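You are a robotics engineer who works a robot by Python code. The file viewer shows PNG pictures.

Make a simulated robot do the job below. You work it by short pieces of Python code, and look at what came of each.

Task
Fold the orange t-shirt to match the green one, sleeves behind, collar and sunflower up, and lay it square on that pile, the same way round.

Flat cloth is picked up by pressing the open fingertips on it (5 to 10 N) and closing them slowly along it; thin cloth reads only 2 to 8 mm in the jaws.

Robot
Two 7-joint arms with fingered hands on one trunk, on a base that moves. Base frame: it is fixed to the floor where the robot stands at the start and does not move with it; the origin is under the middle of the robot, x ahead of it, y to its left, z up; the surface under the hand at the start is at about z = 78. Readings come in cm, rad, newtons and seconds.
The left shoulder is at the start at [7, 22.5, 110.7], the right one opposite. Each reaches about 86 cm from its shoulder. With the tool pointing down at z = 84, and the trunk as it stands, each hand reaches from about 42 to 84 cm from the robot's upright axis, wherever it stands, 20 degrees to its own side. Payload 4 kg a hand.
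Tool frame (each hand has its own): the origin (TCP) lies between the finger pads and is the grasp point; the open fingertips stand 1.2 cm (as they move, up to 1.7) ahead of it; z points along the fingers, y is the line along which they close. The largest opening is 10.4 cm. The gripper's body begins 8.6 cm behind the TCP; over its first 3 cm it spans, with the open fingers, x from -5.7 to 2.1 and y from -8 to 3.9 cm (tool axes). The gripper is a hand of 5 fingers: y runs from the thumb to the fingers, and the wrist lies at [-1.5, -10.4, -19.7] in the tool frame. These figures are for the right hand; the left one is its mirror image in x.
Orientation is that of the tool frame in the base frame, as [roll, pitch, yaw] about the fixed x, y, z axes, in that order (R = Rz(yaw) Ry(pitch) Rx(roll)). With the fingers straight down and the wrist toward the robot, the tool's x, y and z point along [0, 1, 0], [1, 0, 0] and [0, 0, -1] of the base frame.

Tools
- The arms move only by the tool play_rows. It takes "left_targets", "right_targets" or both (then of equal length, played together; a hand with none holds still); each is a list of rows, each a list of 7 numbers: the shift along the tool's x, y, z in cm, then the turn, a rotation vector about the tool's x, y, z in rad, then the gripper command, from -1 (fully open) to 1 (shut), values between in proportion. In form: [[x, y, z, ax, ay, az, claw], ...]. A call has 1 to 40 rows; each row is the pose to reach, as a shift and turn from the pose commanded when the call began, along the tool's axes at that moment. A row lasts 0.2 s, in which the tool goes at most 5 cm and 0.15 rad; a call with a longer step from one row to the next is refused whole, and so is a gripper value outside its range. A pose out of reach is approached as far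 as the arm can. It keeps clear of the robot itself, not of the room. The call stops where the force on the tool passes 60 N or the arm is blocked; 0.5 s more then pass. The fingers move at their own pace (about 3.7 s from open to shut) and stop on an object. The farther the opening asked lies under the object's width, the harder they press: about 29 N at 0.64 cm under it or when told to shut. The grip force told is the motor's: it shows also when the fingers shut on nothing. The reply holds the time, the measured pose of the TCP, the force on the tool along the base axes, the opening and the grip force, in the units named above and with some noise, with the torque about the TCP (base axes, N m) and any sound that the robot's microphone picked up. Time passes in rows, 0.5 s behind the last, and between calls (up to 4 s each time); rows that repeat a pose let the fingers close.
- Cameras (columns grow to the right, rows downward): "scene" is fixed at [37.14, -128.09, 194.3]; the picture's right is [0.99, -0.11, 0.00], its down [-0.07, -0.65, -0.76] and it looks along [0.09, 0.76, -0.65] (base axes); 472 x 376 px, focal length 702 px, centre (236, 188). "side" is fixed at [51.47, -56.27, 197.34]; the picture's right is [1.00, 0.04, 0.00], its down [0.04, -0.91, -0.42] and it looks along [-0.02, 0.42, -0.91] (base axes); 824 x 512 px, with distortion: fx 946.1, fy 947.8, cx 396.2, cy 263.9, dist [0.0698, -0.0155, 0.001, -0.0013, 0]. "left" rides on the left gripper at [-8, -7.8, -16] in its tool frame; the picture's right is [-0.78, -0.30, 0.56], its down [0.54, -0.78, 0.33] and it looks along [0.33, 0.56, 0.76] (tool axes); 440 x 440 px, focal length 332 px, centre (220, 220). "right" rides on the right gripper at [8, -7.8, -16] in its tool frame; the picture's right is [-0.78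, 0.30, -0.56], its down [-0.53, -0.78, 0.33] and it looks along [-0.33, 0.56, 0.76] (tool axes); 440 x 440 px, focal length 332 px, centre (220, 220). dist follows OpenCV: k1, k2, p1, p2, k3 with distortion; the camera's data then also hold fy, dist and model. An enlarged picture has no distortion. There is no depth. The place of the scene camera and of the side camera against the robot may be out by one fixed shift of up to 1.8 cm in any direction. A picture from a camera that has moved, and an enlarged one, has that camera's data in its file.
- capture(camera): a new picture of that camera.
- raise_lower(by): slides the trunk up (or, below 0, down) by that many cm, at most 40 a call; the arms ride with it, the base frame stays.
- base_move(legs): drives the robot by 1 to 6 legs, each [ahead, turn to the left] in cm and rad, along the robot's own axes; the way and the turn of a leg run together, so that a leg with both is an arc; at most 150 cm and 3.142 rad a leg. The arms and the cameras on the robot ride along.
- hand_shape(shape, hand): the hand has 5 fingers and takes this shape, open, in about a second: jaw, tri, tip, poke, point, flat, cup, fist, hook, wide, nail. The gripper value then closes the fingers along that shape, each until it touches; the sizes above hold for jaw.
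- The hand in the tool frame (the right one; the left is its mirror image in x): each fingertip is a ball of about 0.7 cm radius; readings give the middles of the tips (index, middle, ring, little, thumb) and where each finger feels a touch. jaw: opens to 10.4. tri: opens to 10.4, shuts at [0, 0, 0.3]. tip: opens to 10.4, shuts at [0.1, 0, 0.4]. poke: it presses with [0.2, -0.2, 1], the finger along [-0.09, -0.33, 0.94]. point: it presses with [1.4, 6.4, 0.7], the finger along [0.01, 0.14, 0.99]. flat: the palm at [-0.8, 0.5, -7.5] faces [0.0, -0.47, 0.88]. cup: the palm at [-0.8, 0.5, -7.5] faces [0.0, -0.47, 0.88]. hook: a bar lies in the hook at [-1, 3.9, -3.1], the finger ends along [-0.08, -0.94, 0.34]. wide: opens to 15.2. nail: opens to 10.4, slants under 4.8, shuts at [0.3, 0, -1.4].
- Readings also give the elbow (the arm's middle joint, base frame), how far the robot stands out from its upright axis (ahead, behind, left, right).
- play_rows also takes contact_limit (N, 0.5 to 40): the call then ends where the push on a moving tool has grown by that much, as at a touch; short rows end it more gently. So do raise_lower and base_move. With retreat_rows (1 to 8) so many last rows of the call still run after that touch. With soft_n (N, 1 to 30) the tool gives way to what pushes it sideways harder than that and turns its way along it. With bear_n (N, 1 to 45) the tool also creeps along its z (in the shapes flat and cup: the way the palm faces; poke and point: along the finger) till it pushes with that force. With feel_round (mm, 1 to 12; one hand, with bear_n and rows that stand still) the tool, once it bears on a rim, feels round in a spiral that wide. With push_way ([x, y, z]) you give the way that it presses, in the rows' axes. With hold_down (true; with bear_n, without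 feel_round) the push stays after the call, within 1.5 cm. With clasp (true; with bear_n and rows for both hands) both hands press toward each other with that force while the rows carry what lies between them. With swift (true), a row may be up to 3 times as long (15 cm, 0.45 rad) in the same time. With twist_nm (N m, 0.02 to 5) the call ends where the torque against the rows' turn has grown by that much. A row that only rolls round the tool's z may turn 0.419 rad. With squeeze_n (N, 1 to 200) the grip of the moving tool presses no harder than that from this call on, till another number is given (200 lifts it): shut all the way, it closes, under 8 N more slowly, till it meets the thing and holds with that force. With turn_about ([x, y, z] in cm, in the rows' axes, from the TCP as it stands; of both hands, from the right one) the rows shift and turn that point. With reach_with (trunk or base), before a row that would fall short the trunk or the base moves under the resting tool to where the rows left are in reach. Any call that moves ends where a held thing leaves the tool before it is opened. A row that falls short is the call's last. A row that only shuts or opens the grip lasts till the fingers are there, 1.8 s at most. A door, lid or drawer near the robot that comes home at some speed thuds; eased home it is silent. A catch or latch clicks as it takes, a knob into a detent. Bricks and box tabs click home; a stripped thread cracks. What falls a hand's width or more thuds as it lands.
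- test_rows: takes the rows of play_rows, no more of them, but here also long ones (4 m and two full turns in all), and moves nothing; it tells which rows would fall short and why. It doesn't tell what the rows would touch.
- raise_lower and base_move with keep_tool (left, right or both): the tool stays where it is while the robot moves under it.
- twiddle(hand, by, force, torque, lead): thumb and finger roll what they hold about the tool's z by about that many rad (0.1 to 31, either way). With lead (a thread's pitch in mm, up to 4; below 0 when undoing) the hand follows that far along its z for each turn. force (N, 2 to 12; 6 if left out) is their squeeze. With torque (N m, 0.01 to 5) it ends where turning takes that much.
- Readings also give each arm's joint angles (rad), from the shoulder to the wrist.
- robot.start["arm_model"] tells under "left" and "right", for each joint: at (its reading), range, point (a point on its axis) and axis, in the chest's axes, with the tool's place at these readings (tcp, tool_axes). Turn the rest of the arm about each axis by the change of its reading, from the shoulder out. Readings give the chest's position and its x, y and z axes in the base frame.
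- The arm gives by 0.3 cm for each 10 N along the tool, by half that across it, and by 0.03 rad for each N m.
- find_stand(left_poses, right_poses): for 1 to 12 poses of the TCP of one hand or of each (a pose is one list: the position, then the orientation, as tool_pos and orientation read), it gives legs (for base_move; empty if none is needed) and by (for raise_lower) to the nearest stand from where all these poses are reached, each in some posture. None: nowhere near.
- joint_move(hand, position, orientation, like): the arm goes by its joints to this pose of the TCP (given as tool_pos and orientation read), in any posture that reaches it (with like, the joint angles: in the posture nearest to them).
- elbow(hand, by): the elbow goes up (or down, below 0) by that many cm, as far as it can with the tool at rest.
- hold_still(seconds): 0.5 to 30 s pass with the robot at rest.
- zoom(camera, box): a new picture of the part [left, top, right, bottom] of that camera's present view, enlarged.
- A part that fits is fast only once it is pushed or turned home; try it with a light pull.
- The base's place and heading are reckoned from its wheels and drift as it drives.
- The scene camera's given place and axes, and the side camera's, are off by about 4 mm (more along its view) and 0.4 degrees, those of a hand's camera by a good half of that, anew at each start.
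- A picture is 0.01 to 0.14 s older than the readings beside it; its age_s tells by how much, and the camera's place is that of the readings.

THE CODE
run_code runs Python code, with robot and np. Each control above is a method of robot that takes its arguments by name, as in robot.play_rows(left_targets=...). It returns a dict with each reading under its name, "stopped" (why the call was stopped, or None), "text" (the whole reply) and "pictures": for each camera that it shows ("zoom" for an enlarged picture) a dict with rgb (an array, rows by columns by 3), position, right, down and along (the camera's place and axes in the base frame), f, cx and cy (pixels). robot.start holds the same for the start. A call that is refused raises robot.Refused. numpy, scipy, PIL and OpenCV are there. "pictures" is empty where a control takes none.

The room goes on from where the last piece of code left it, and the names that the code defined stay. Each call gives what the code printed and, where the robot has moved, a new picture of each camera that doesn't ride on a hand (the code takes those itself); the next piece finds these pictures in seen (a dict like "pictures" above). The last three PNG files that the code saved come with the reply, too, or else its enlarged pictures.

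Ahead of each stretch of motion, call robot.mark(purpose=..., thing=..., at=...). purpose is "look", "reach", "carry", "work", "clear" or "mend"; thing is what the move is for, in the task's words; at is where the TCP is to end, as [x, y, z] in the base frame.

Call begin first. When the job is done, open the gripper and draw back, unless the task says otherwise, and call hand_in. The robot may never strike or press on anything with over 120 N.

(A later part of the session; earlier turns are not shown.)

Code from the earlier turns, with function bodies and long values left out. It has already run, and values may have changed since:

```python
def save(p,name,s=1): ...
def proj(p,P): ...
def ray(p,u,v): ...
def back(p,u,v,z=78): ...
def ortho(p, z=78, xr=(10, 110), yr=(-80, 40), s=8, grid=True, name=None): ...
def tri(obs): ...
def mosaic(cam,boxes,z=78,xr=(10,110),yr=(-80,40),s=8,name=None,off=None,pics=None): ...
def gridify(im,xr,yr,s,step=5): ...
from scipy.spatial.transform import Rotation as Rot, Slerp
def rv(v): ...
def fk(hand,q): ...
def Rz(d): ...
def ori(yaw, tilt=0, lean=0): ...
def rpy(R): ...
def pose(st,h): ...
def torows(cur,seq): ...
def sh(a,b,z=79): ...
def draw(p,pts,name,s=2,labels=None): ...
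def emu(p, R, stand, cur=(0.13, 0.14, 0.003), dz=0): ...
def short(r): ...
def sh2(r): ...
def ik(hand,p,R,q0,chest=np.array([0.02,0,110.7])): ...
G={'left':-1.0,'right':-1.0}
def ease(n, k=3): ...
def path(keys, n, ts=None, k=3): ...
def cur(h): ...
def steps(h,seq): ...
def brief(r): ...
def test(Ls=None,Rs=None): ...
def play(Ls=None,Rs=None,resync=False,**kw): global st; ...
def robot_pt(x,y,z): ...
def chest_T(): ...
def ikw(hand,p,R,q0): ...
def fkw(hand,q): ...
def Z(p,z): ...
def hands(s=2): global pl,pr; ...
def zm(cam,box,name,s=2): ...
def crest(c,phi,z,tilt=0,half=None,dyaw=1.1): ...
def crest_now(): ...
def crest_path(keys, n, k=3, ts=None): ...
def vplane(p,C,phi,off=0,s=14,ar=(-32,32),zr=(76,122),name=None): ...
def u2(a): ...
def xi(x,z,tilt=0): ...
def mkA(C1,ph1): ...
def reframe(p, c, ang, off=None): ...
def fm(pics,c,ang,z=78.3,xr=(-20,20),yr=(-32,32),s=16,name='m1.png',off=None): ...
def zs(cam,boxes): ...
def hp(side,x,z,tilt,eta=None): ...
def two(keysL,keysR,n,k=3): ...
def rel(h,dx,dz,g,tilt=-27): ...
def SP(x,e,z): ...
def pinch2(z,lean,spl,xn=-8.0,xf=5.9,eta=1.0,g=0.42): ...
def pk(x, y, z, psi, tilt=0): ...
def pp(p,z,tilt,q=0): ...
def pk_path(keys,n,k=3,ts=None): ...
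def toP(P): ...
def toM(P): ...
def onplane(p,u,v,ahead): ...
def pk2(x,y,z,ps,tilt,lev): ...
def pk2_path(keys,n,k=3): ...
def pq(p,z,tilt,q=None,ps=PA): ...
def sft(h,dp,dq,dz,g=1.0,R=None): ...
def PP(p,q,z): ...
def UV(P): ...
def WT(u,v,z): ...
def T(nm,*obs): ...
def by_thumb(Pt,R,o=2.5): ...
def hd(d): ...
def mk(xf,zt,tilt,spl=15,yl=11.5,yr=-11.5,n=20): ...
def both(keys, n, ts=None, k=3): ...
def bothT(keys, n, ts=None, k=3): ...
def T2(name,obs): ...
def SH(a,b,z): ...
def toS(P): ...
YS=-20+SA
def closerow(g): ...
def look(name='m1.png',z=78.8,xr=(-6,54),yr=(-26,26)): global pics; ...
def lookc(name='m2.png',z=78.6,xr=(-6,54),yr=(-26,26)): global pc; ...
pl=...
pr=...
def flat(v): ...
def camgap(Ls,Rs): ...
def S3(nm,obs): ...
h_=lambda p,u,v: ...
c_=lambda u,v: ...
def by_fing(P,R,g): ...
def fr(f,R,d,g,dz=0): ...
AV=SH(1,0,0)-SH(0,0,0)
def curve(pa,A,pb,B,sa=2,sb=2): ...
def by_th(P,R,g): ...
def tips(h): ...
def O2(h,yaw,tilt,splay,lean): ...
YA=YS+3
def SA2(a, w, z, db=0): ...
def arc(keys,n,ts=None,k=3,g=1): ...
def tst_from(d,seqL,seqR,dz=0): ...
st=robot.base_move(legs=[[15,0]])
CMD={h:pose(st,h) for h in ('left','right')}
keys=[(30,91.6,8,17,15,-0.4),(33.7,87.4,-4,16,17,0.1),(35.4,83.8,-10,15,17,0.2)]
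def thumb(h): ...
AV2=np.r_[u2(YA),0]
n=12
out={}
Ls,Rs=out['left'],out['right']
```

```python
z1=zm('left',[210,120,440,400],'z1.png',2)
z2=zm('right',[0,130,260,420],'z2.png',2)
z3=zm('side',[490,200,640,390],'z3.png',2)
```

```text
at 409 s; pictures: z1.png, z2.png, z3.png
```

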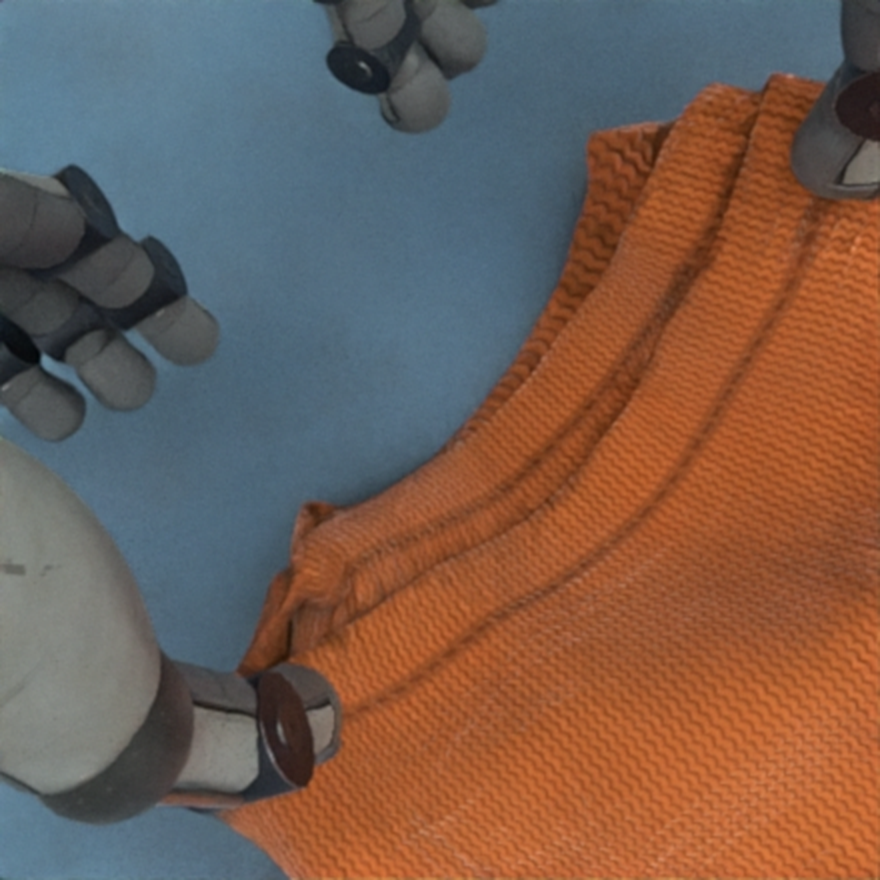

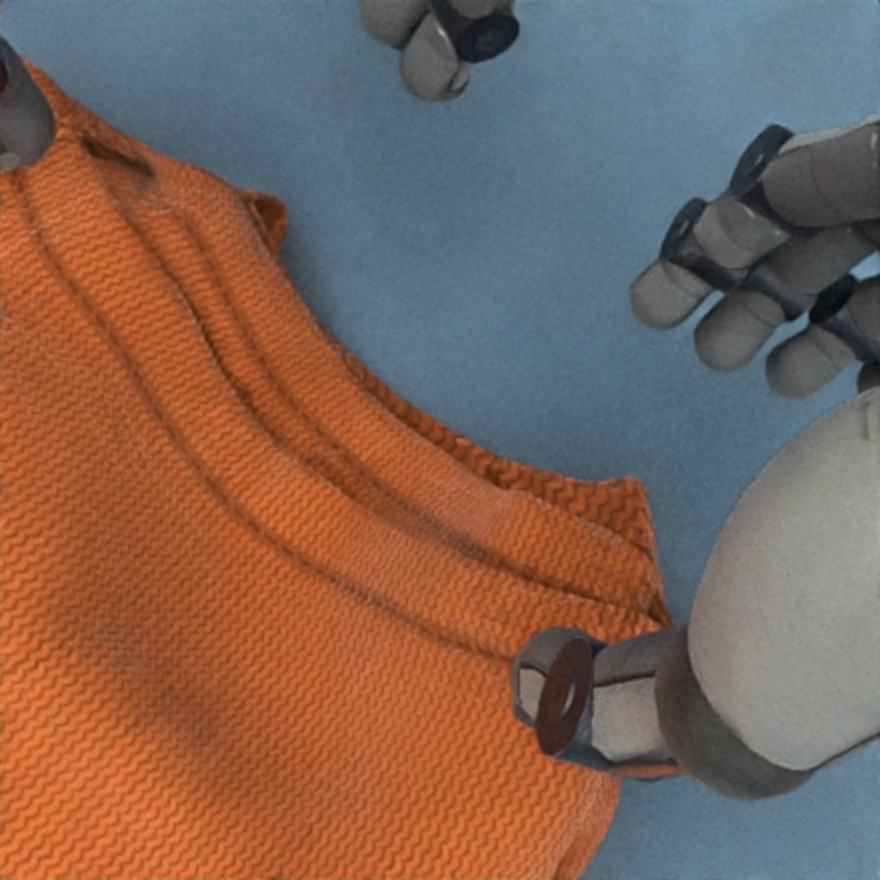

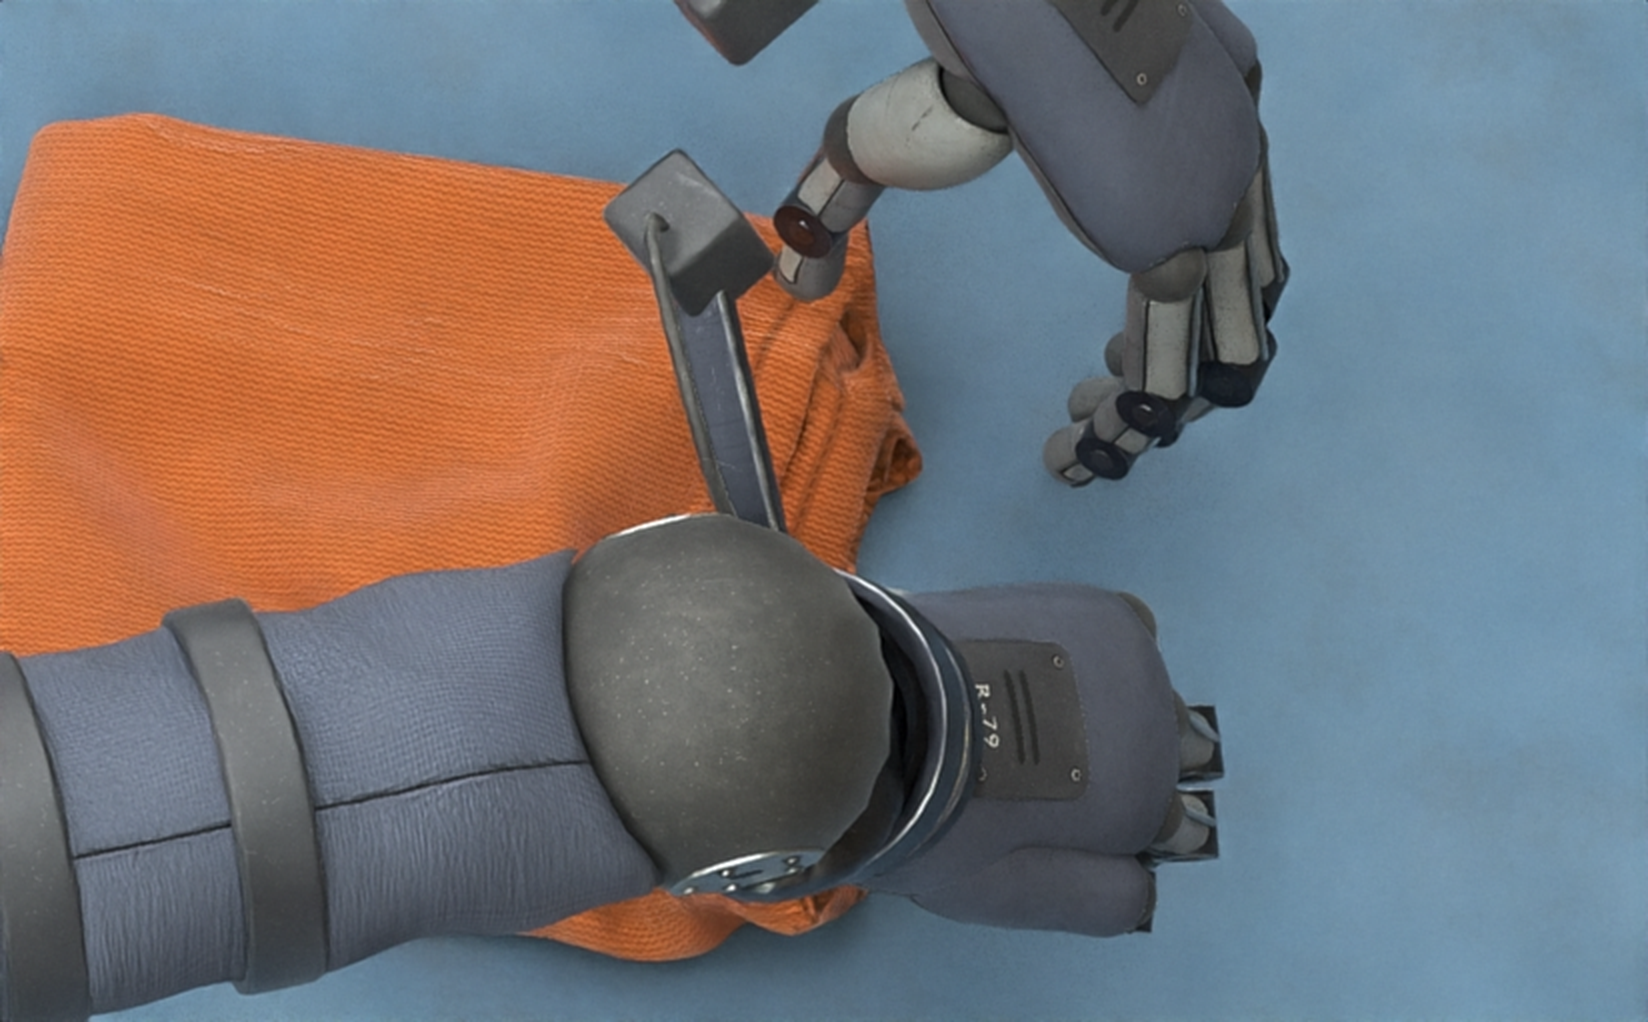

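```python
S3('collar R',[h_(z1,590,135),h_(z2,640,482)])
S3('collar L',[h_(z1,303,505),h_(z2,287,205),h_(z3,920,465)])
S3('back hem R',[h_(z1,708,86),h_(z2,650,565)])
S3('front hem R',[h_(z1,772,75),h_(z2,662,625)])
S3('hem notch',[h_(z1,545,510),h_(z2,240,405)])
S3('sh L',[h_(z2,25,62),h_(z3,866,222)])
fm([pl],SH(0,0,0)[:2],YS,z=82,xr=(24,48),yr=(-12,18),s=26,name='m1.png')
fm([pr],SH(0,0,0)[:2],YS,z=82,xr=(24,48),yr=(-12,18),s=26,name='m2.png')
print(st['left_joint angles'],st['right_joint angles'],st['trunk travel left (down, up)'])
```

```text
collar R [42.  -2.9] z 80.55 [0.11 0.11]
collar L [40.5  6.9] z 79.76 [0.04 0.09 0.07]
back hem R [40.  -3.8] z 83.28 [0.14 0.14]
front hem R [39.5 -4.8] z 82.99 [0.12 0.12]
hem notch [36.7  3.5] z 81.72 [0.11 0.11]
sh L [38.1 12.7] z 80.18 [0.37 0.37]
[1.381, 0.487, -1.623, 1.232, 1.26, -0.834, 0.759] [1.22, 0.164, -1.192, 0.843, 1.244, -1.002, 0.126] [-64.6, 29.4]
at 409 s; pictures: m1.png, m2.png
```

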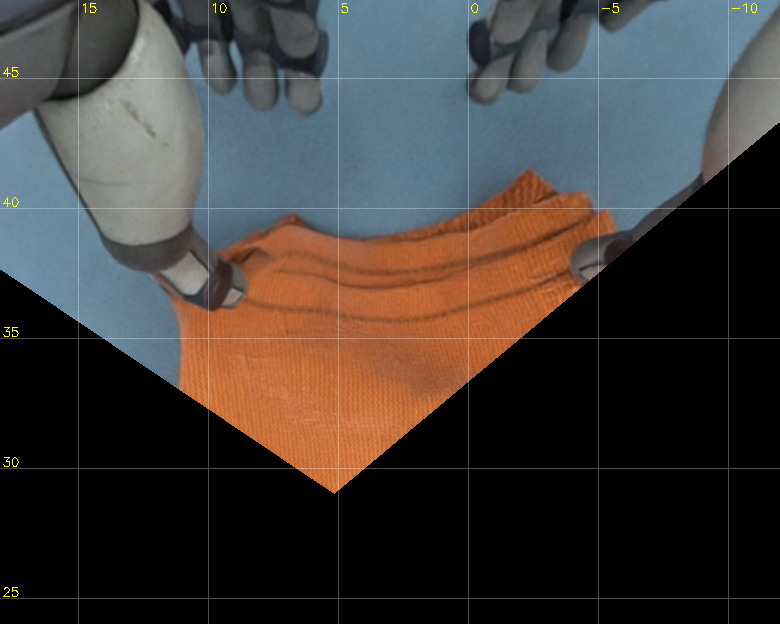

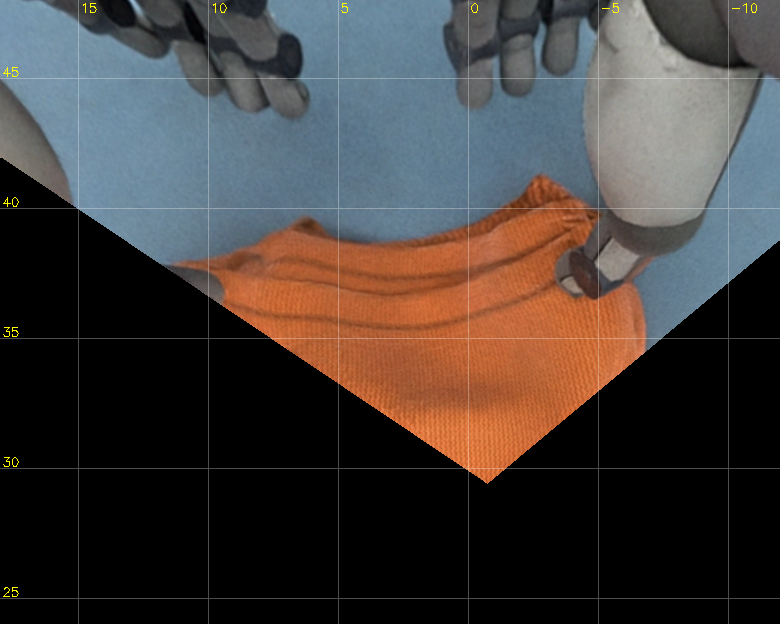

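```python
RPL=ori(YS-7,-5,17); RPR=ori(YS+8,-5,-17)
gp=-0.45
TL=lambda z:SH(34.4,9.3,z); TR=lambda z:SH(35.4,-4.4,z)
def showtips(h,p,R,g):
    o=10.37*(1-g)/4; sx=1 if h=='right' else -1
    T=[[0.6*sx,o+.7,.38],[-1.1*sx,o+.7,.42],[-2.75*sx,o+.8,0.03],[-4.3*sx,o+.9,-1.3],[0,-o-.75,.28]]
    print(h,[ (*toS(p+R@t).tolist(),round(float((p+R@t)[2]),1)) for t in np.array(T)])
showtips('left',by_th(TL(80.3),RPL,gp),RPL,gp); showtips('right',by_th(TR(80.3),RPR,gp),RPR,gp)
def kk(h,T,R):
    return [(*CMD[h],G[h]),(by_th(T(84.6)+0.9*AV,R,gp),R,gp),(by_th(T(83.2),R,gp),R,gp),(by_th(T(80.8),R,gp),R,gp)]
Ls=path(kk('left',TL,RPL),12,ts=[0,.45,.7,1],k=2); Rs=path(kk('right',TR,RPR),12,ts=[0,.45,.7,1],k=2)
print(camgap(Ls,Rs),camgap(Ls[-1:],Rs[-1:])); test(Ls,Rs)
```

```text
left [(43.2, 7.6, 79.6), (43.4, 9.2, 79.1), (43.6, 10.9, 78.9), (44.0, 12.7, 79.8), (34.4, 9.3, 80.3)]
right [(44.2, -2.6, 79.6), (44.3, -4.2, 79.1), (44.7, -5.8, 78.9), (45.1, -7.7, 79.8), (35.4, -4.4, 80.3)]
6.481491093078131 8.478610079005326
L steps (np.float64(0.8), 0.045)
R steps (np.float64(0.8), 0.063)
ok
at 409 s; pictures: scene, side
```

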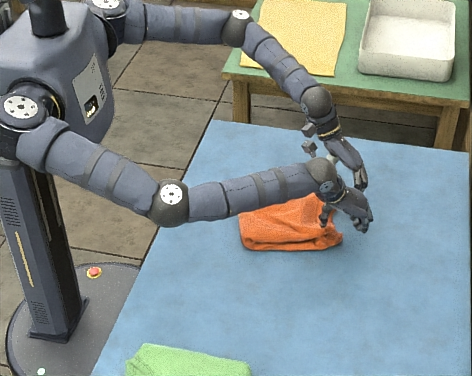

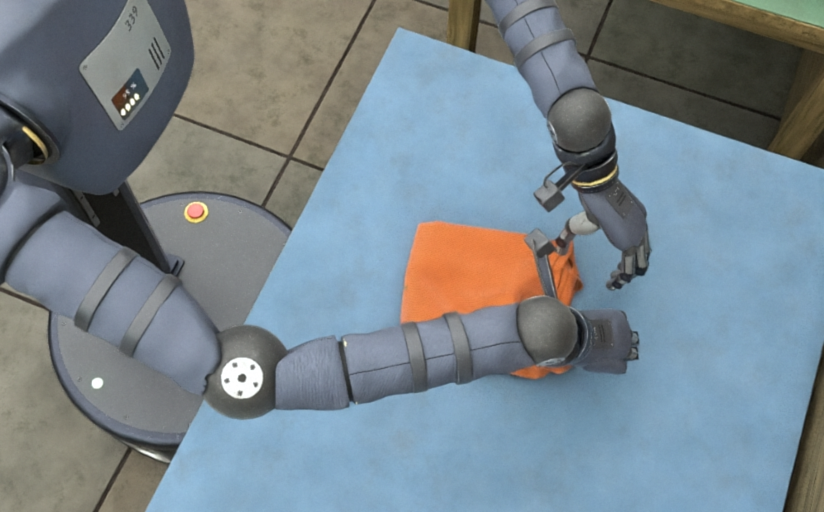

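```python
RPL=ori(YS-7,-3,17); RPR=ori(YS+8,-3,-17)
def kk(h,T,R):
    p,R0_=CMD[h]; Rm=Slerp([0,1],Rot.from_matrix([R0_,R]))(0.45).as_matrix()
    return [(p,R0_,G[h]),(by_th(T(84.7)+1.6*AV,Rm,-0.33),Rm,-0.33),(by_th(T(84.2)+0.2*AV,R,gp),R,gp),(by_th(T(82.6),R,gp),R,gp),(by_th(T(80.2),R,gp),R,gp)]
ts=[0,.25,.5,.7,1]
Ls=path(kk('left',TL,RPL),12,ts=ts,k=2); Rs=path(kk('right',TR,RPR),12,ts=ts,k=2)
print(camgap(Ls,Rs),camgap(Ls[-1:],Rs[-1:]))
showtips('left',*Ls[-1]); showtips('right',*Rs[-1])
if test(Ls,Rs):
    robot.mark(purpose='reach',thing='shoulders of the folded orange t-shirt',at=list(map(float,Rs[-1][0])))
    play(Ls,Rs)
    for h in ('left','right'): print(np.array(tips(h)))
    hands(2); z3=zm('scene',[225,170,365,270],'z3.png',2)
```

```text
6.432806215740112 8.655736633154476
left [(43.2, 7.6, 79.8), (43.4, 9.2, 79.3), (43.7, 10.9, 79.2), (44.1, 12.7, 80.0), (34.4, 9.3, 80.2)]
right [(44.2, -2.6, 79.8), (44.4, -4.2, 79.3), (44.7, -5.8, 79.2), (45.1, -7.7, 80.0), (35.4, -4.4, 80.2)]
L steps (np.float64(0.93), 0.046)
R steps (np.float64(0.93), 0.063)
ok
{'stopped': None, 'time_s': 411.6, 'left_tool_pos': [73.17, -2.03, 80.33], 'left_force': [0.9, -1.4, 0.9], 'left_opening': 7.64, 'left_gripper_force': 0.0, 'right_tool_pos': [71.29, -14.63, 80.36], 'right_force': [0.7, 0.0, 1.5], 'right_opening': 7.45, 'right_gripper_force': 0.0}
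wall 34.7
[[43.2  7.6 79.9]
 [43.4  9.3 79.3]
 [43.7 10.9 79.2]
 [44.  12.7 80.1]
 [34.3  9.3 80.3]]
[[44.1 -2.5 80. ]
 [44.3 -4.2 79.6]
 [44.6 -5.9 79.3]
 [44.7 -7.6 80.2]
 [35.2 -4.3 80.2]]
at 412 s; pictures: scene, side, l.png, r.png, z3.png
```

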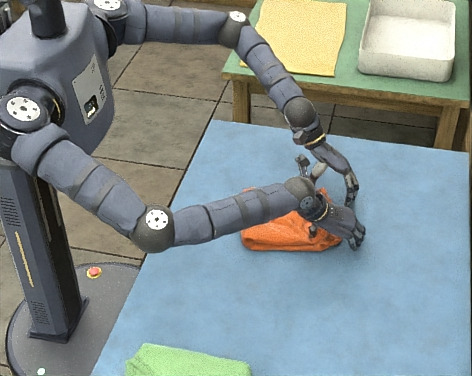

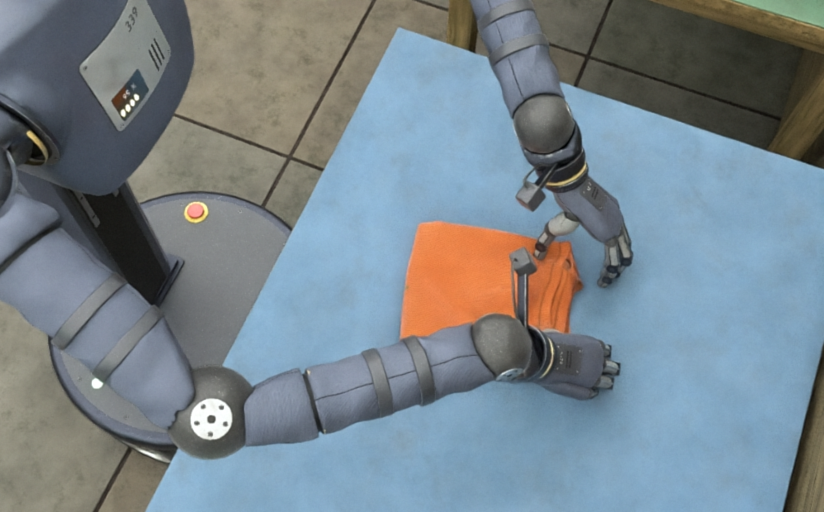

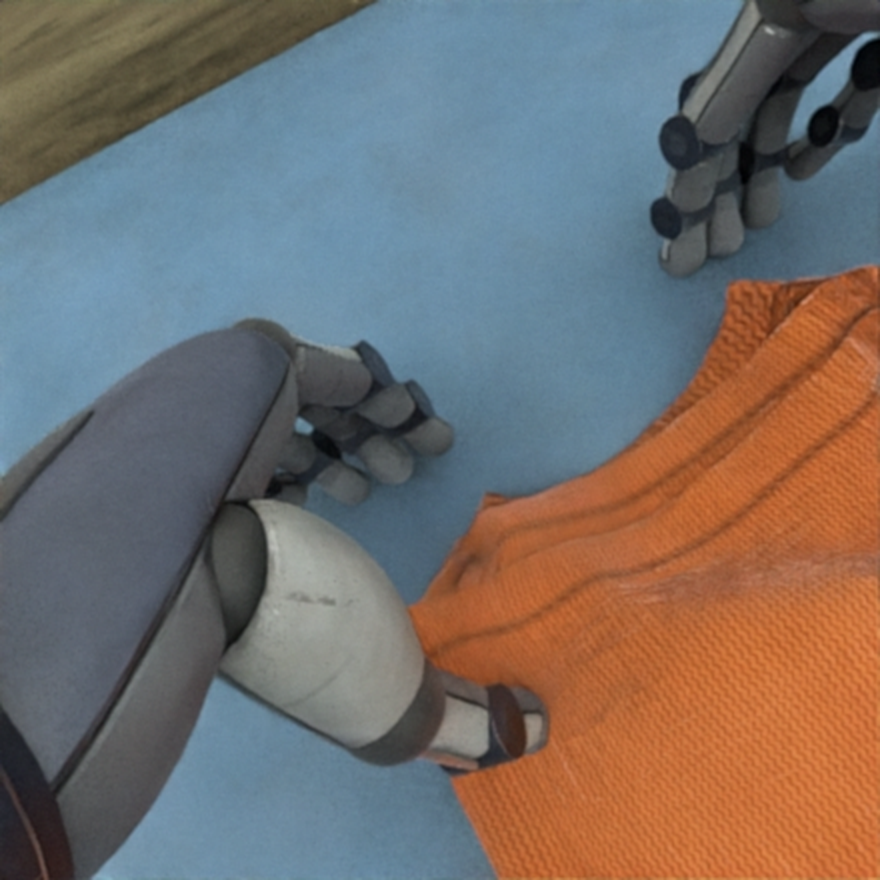

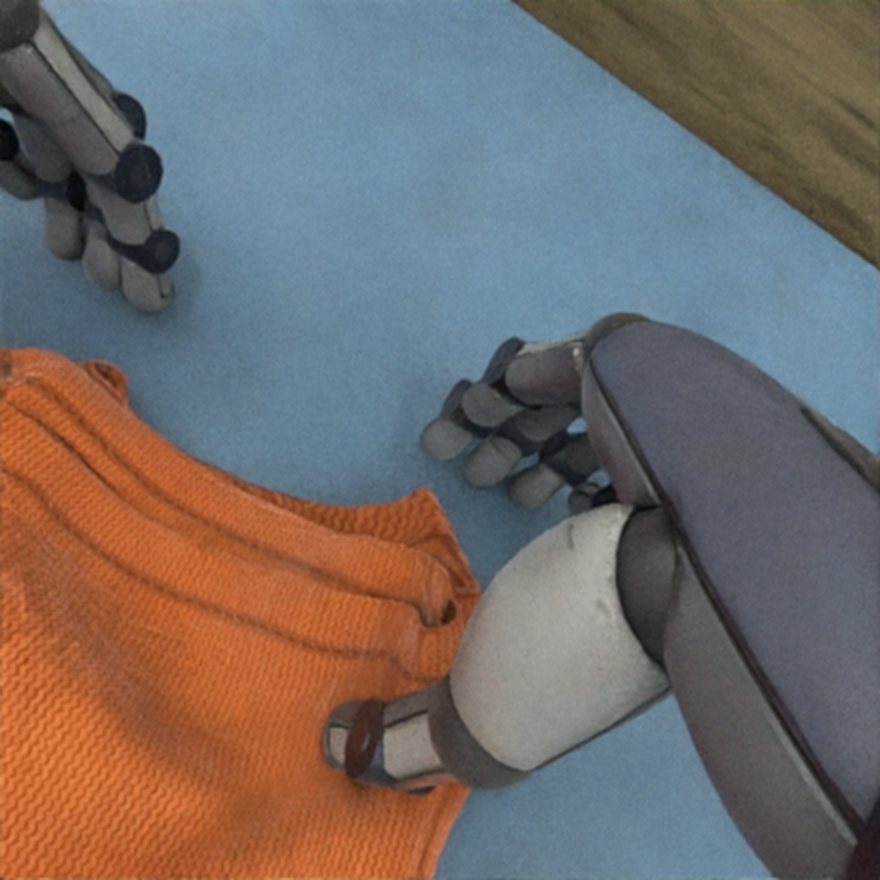

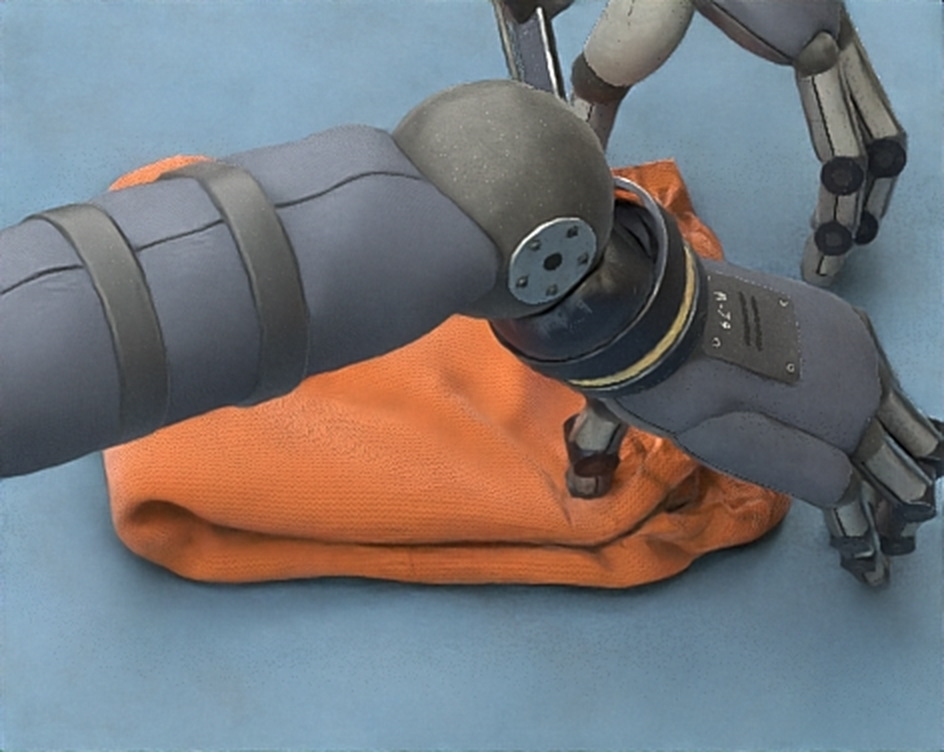

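```python
Ls=[];Rs=[]
for i in range(13):
    z=80.2-0.5*min(1,(i+1)/2)
    g=gp+(0.35-gp)*np.clip((i-4)/8,0,1)
    Ls.append((by_th(TL(z),RPL,g),RPL,g)); Rs.append((by_th(TR(z),RPR,g),RPR,g))
print(camgap(Ls,Rs))
if test(Ls,Rs):
    play(Ls,Rs,resync=True,bear_n=5)
    for h in ('left','right'): print(np.array(tips(h)))
    z1=zm('left',[160,100,440,400],'z1.png',2)
    z2=zm('right',[0,110,290,410],'z2.png',2); z3=zm('scene',[225,170,365,270],'z3.png',2)
```

```text
8.655736633154474
L steps (np.float64(0.26), 0.0)
R steps (np.float64(0.26), 0.0)
ok
{'stopped': None, 'time_s': 414.7, 'left_tool_pos': [71.17, -1.48, 79.75], 'left_force': [3.1, -0.9, 4.0], 'left_opening': 2.05, 'left_gripper_force': 7.8, 'right_tool_pos': [69.27, -14.3, 79.82], 'right_force': [2.1, 1.1, 4.4], 'right_opening': 2.17, 'right_gripper_force': 5.9}
wall 77.5
[[37.9  8.2 79.6]
 [38.   9.7 79.2]
 [38.3 11.4 78.9]
 [38.8 13.2 79.6]
 [36.2  8.8 80. ]]
[[39.1 -3.1 79.6]
 [39.6 -4.7 79.1]
 [39.7 -6.4 79. ]
 [40.1 -8.1 79.7]
 [37.  -3.9 80.1]]
at 416 s; pictures: scene, side, z1.png, z2.png, z3.png
```

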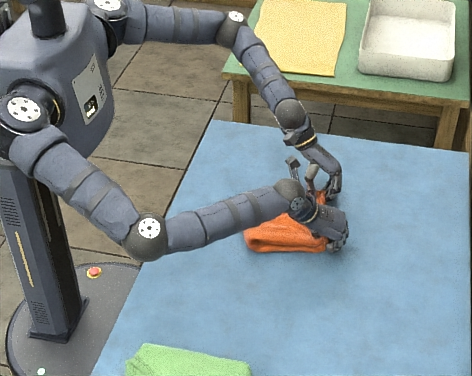

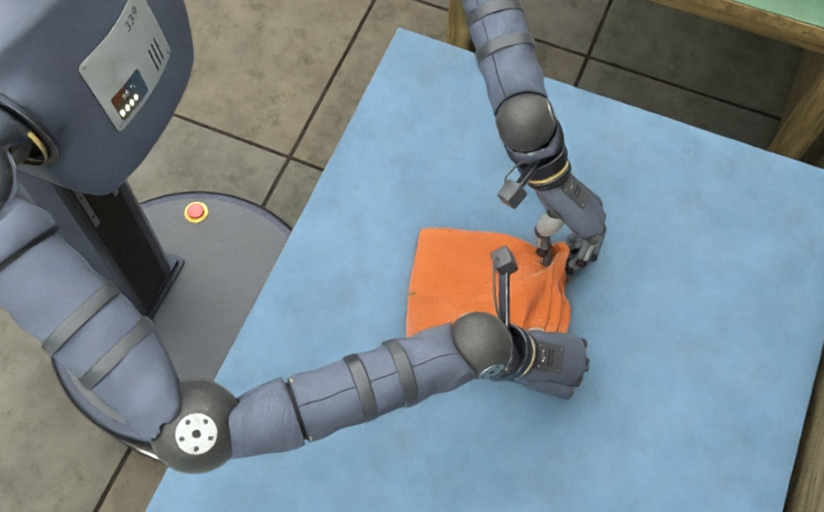

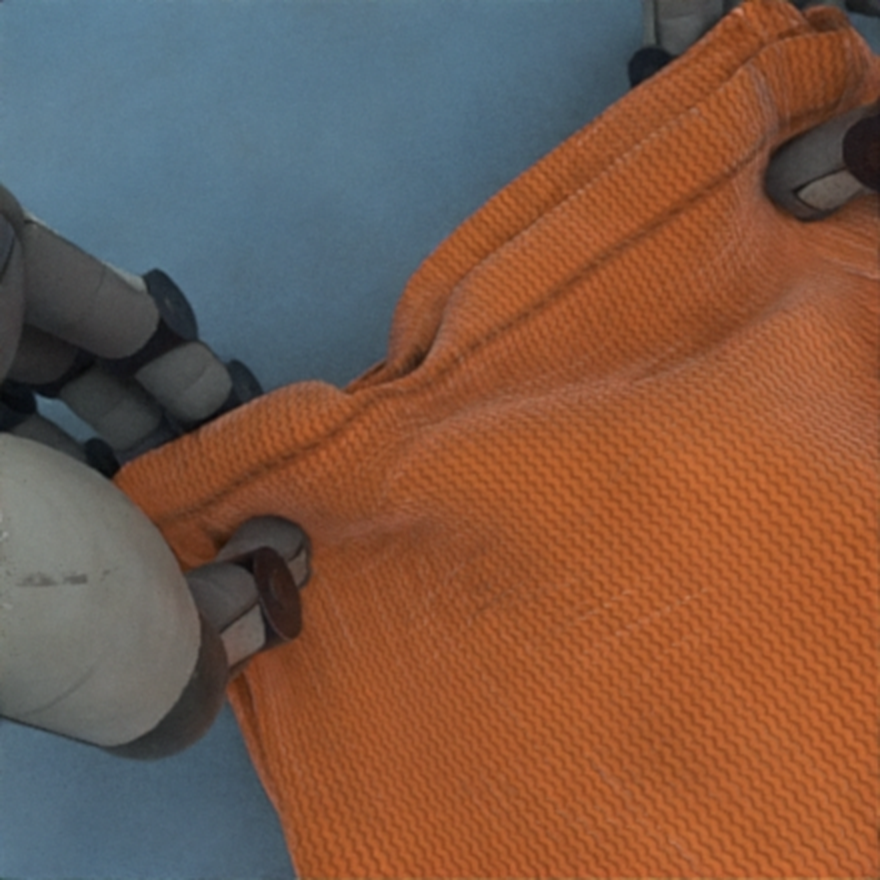

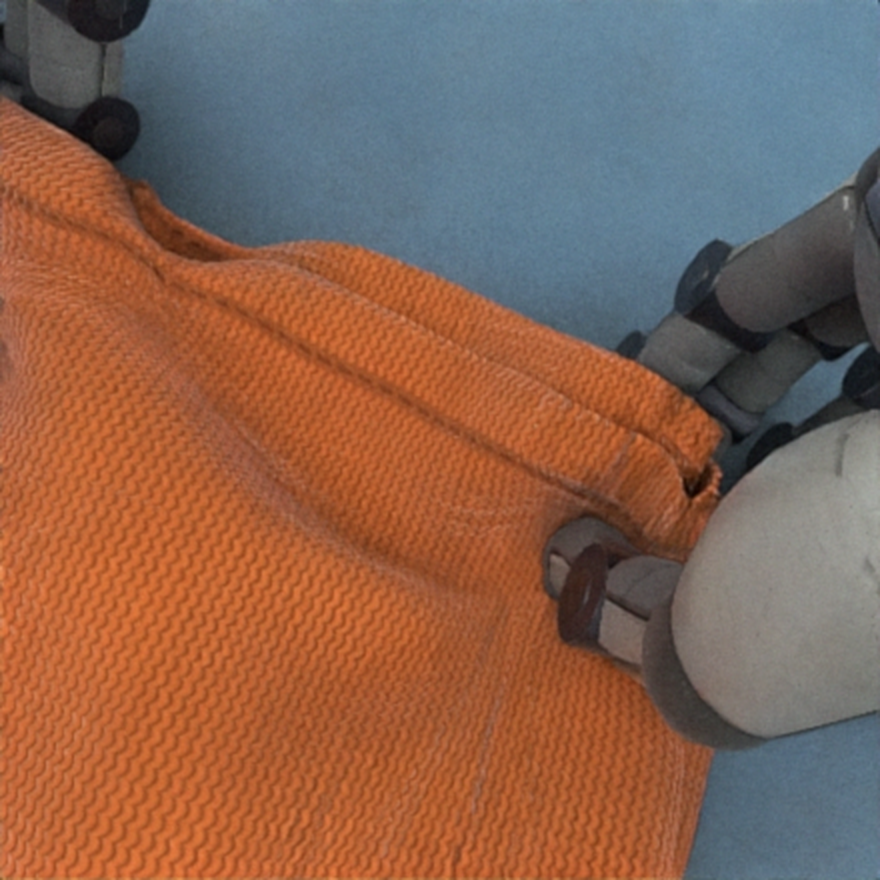

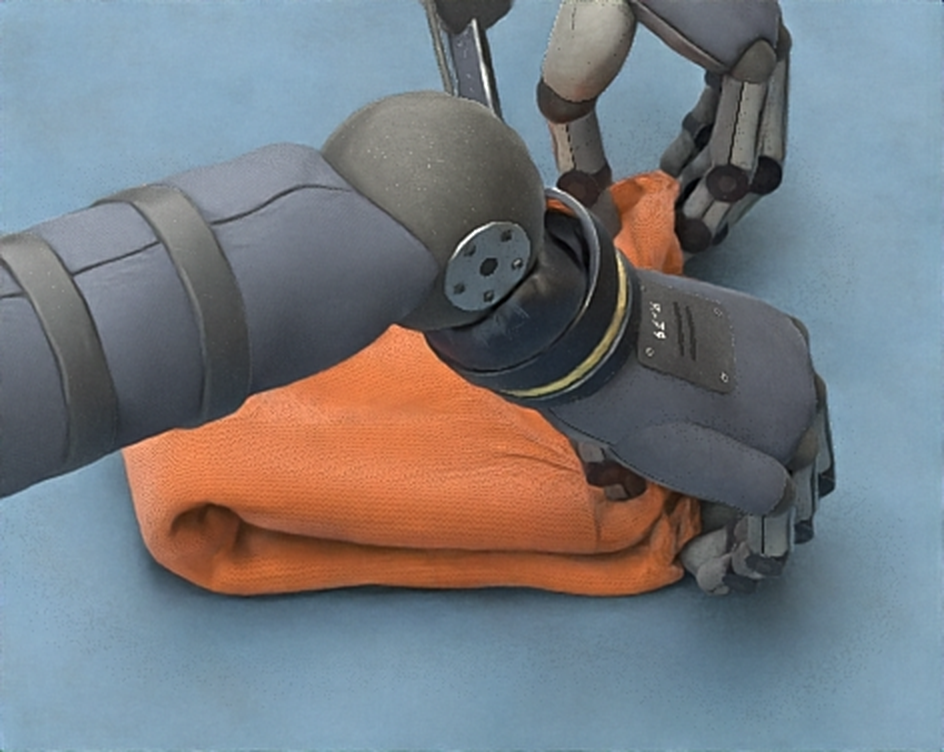

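```python
z1=zm('side',[530,230,610,310],'z1.png',2)
z2=zm('scene',[300,215,360,265],'z2.png',2)
z3=zm('right',[0,100,120,220],'z3.png',2)
print(st['text'])
```

```text
time_s: 414.7
left_tool_pos: [71.17, -1.48, 79.75]
left_orientation: [-3.092, 0.293, 1.234]
left_force: [3.1, -0.9, 4.0]
left_torque: [0.23, 0.4, -0.02]
left_opening: 2.05
left_gripper_force: 7.8
left_shape: jaw
left_fingertips: [[-0.59, 1.27, 0.25], [1.05, 1.17, 0.24], [2.73, 1.31, 0.01], [4.31, 1.47, -1.21], [-0.22, -0.51, -0.18]]
left_touch: [-, -, [3.15, 1.2, 0.81], -, -]
left_joint angles: [1.29, 0.607, -1.656, 1.482, 0.904, -0.775, 1.258]
left_elbow: [53.8, 36.4, 107.1]
right_tool_pos: [69.27, -14.3, 79.82]
right_orientation: [-3.091, -0.295, 1.47]
right_force: [2.1, 1.1, 4.4]
right_torque: [-0.26, 0.01, -0.06]
right_opening: 2.17
right_gripper_force: 5.9
right_shape: jaw
right_fingertips: [[0.61, 1.48, 0.35], [-1.07, 1.78, 0.32], [-2.79, 1.61, -0.06], [-4.24, 1.74, -1.27], [0.27, -0.74, -0.13]]
right_joint angles: [1.084, 0.354, -1.239, 1.189, 1.011, -0.881, 0.639]
right_elbow: [30.2, -31.5, 100.9]
left joints allow a turn about the tool's z of: [0.349, -1.92]
right joints allow a turn about the tool's z of: [1.571, -1.047]
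trunk travel left (down, up): [-64.6, 29.4]
robot x, y, heading: [8.32, 10.81, -0.346]
stands out: [72.0, 27.0, 47.0, 40.0]
chest position: [8.12, 10.83, 115.06]
chest axes: [[0.9389, -0.3442, 0.0006], [0.3442, 0.9389, 0.0], [-0.0005, 0.0002, 1.0]]
at 417 s; pictures: z1.png, z2.png, z3.png
```

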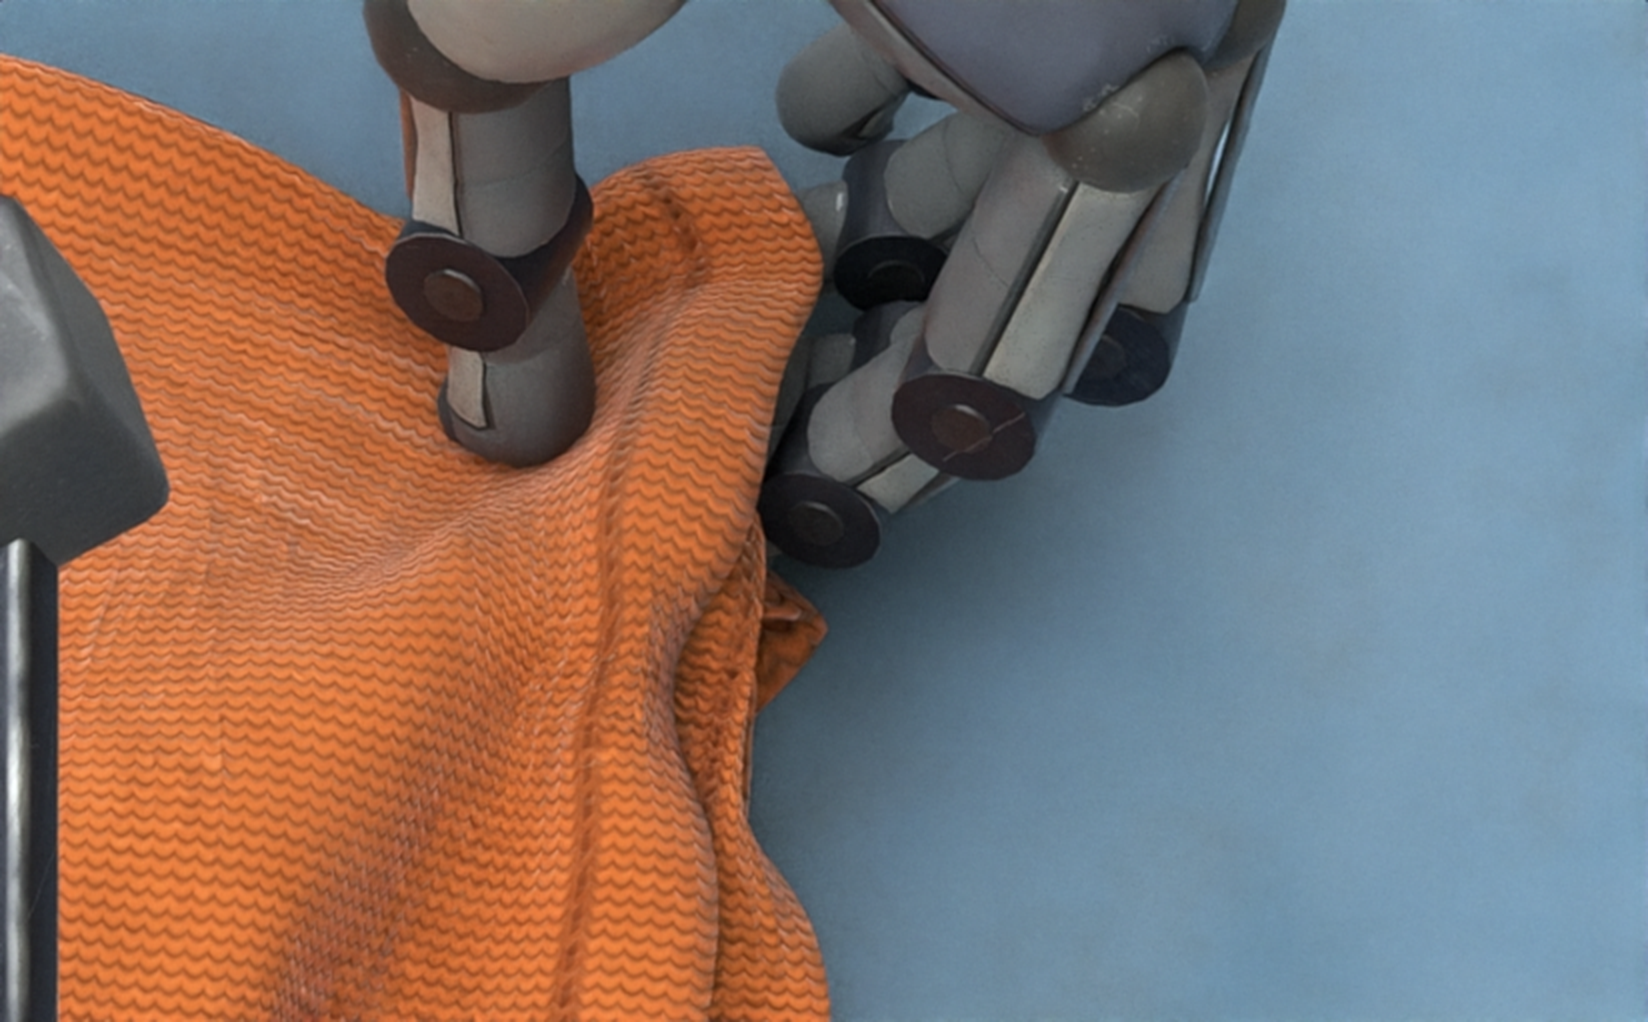

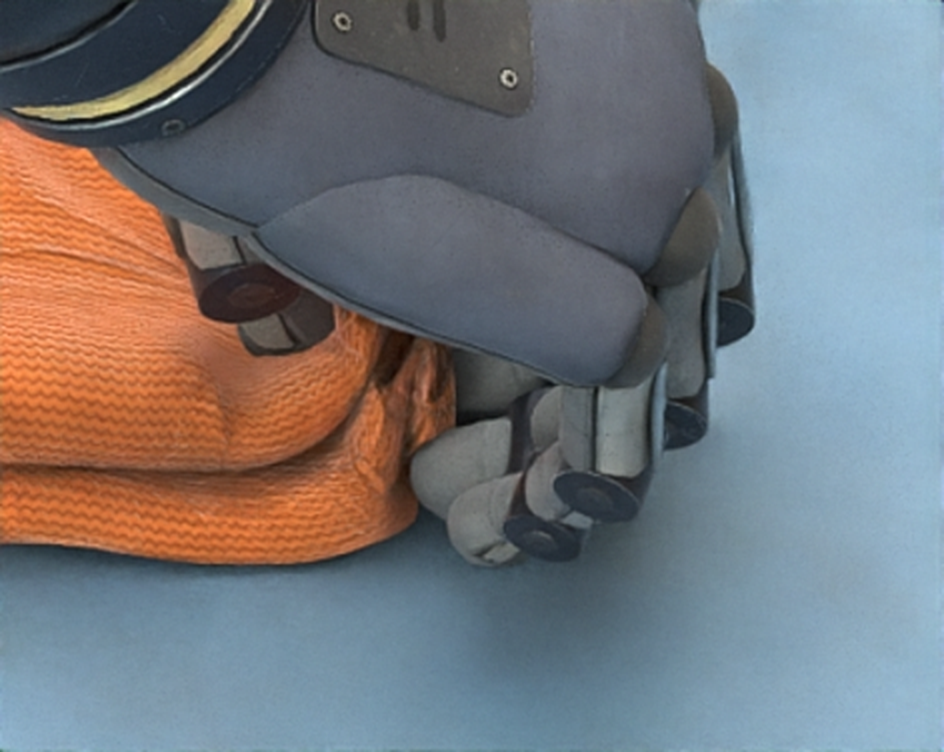

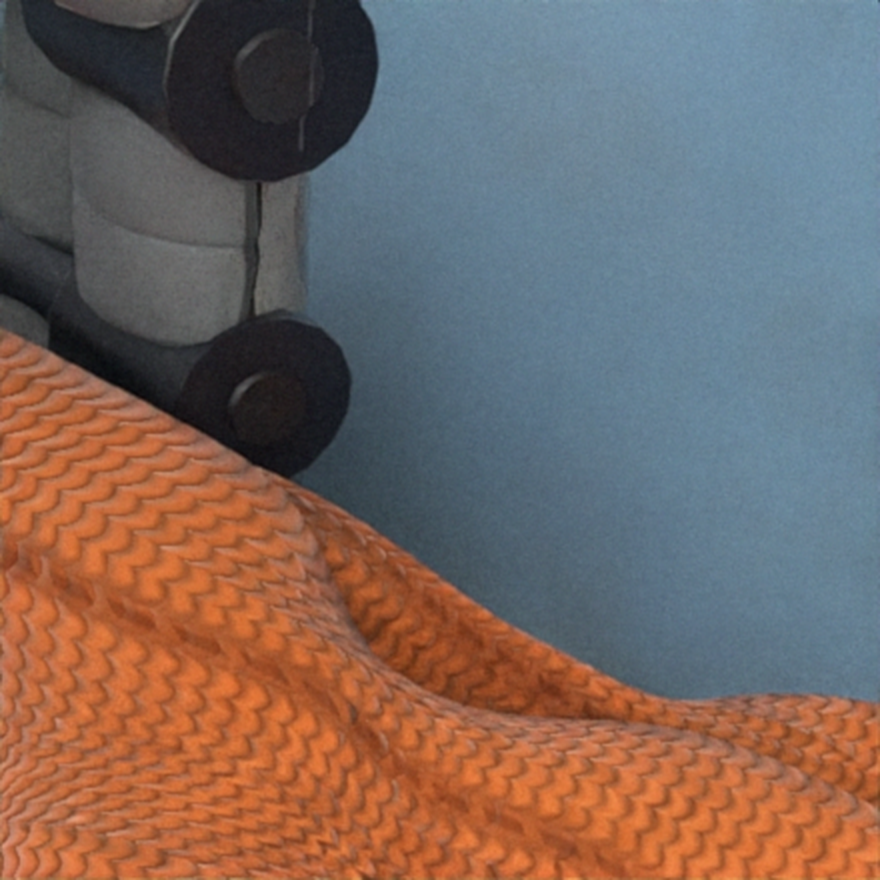

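```python
pL=CMD['left'][0]; pR=CMD['right'][0]
Ls=[];Rs=[]
for i in range(8):
    f=min(1,(i+1)/5); g=0.35+0.65*f
    Ls.append((pL-0.8*f*AV2+[0,0,-0.05],RPL,g)); Rs.append((pR-0.8*f*AV2+[0,0,-0.05],RPR,g))
if test(Ls,Rs):
    play(Ls,Rs,resync=True,bear_n=5)
    for h in ('left','right'): print(np.array(tips(h)))
    z1=zm('side',[520,220,620,320],'z1.png',2)
    z2=zm('scene',[300,215,360,265],'z2.png',2)
    hands(2)
```

```text
L steps (np.float64(0.17), 0.006)
R steps (np.float64(0.17), 0.004)
ok
{'stopped': None, 'time_s': 419.4, 'left_tool_pos': [70.32, -1.29, 79.69], 'left_force': [1.4, -1.0, 5.2], 'left_opening': 0.49, 'left_gripper_force': 28.9, 'right_tool_pos': [68.47, -14.21, 79.82], 'right_force': [2.3, -0.3, 4.9], 'right_opening': 1.06, 'right_gripper_force': 29.1}
wall 82.3
[[37.   8.  79.4]
 [37.   9.9 79.1]
 [36.8 11.5 78.9]
 [37.2 13.3 79.6]
 [35.8  8.9 79.7]]
[[38.1 -3.1 79.7]
 [38.3 -4.9 79.2]
 [38.2 -6.5 79. ]
 [38.6 -8.4 79.7]
 [36.3 -3.9 79.8]]
at 420 s; pictures: scene, side, z2.png, l.png, r.png
```

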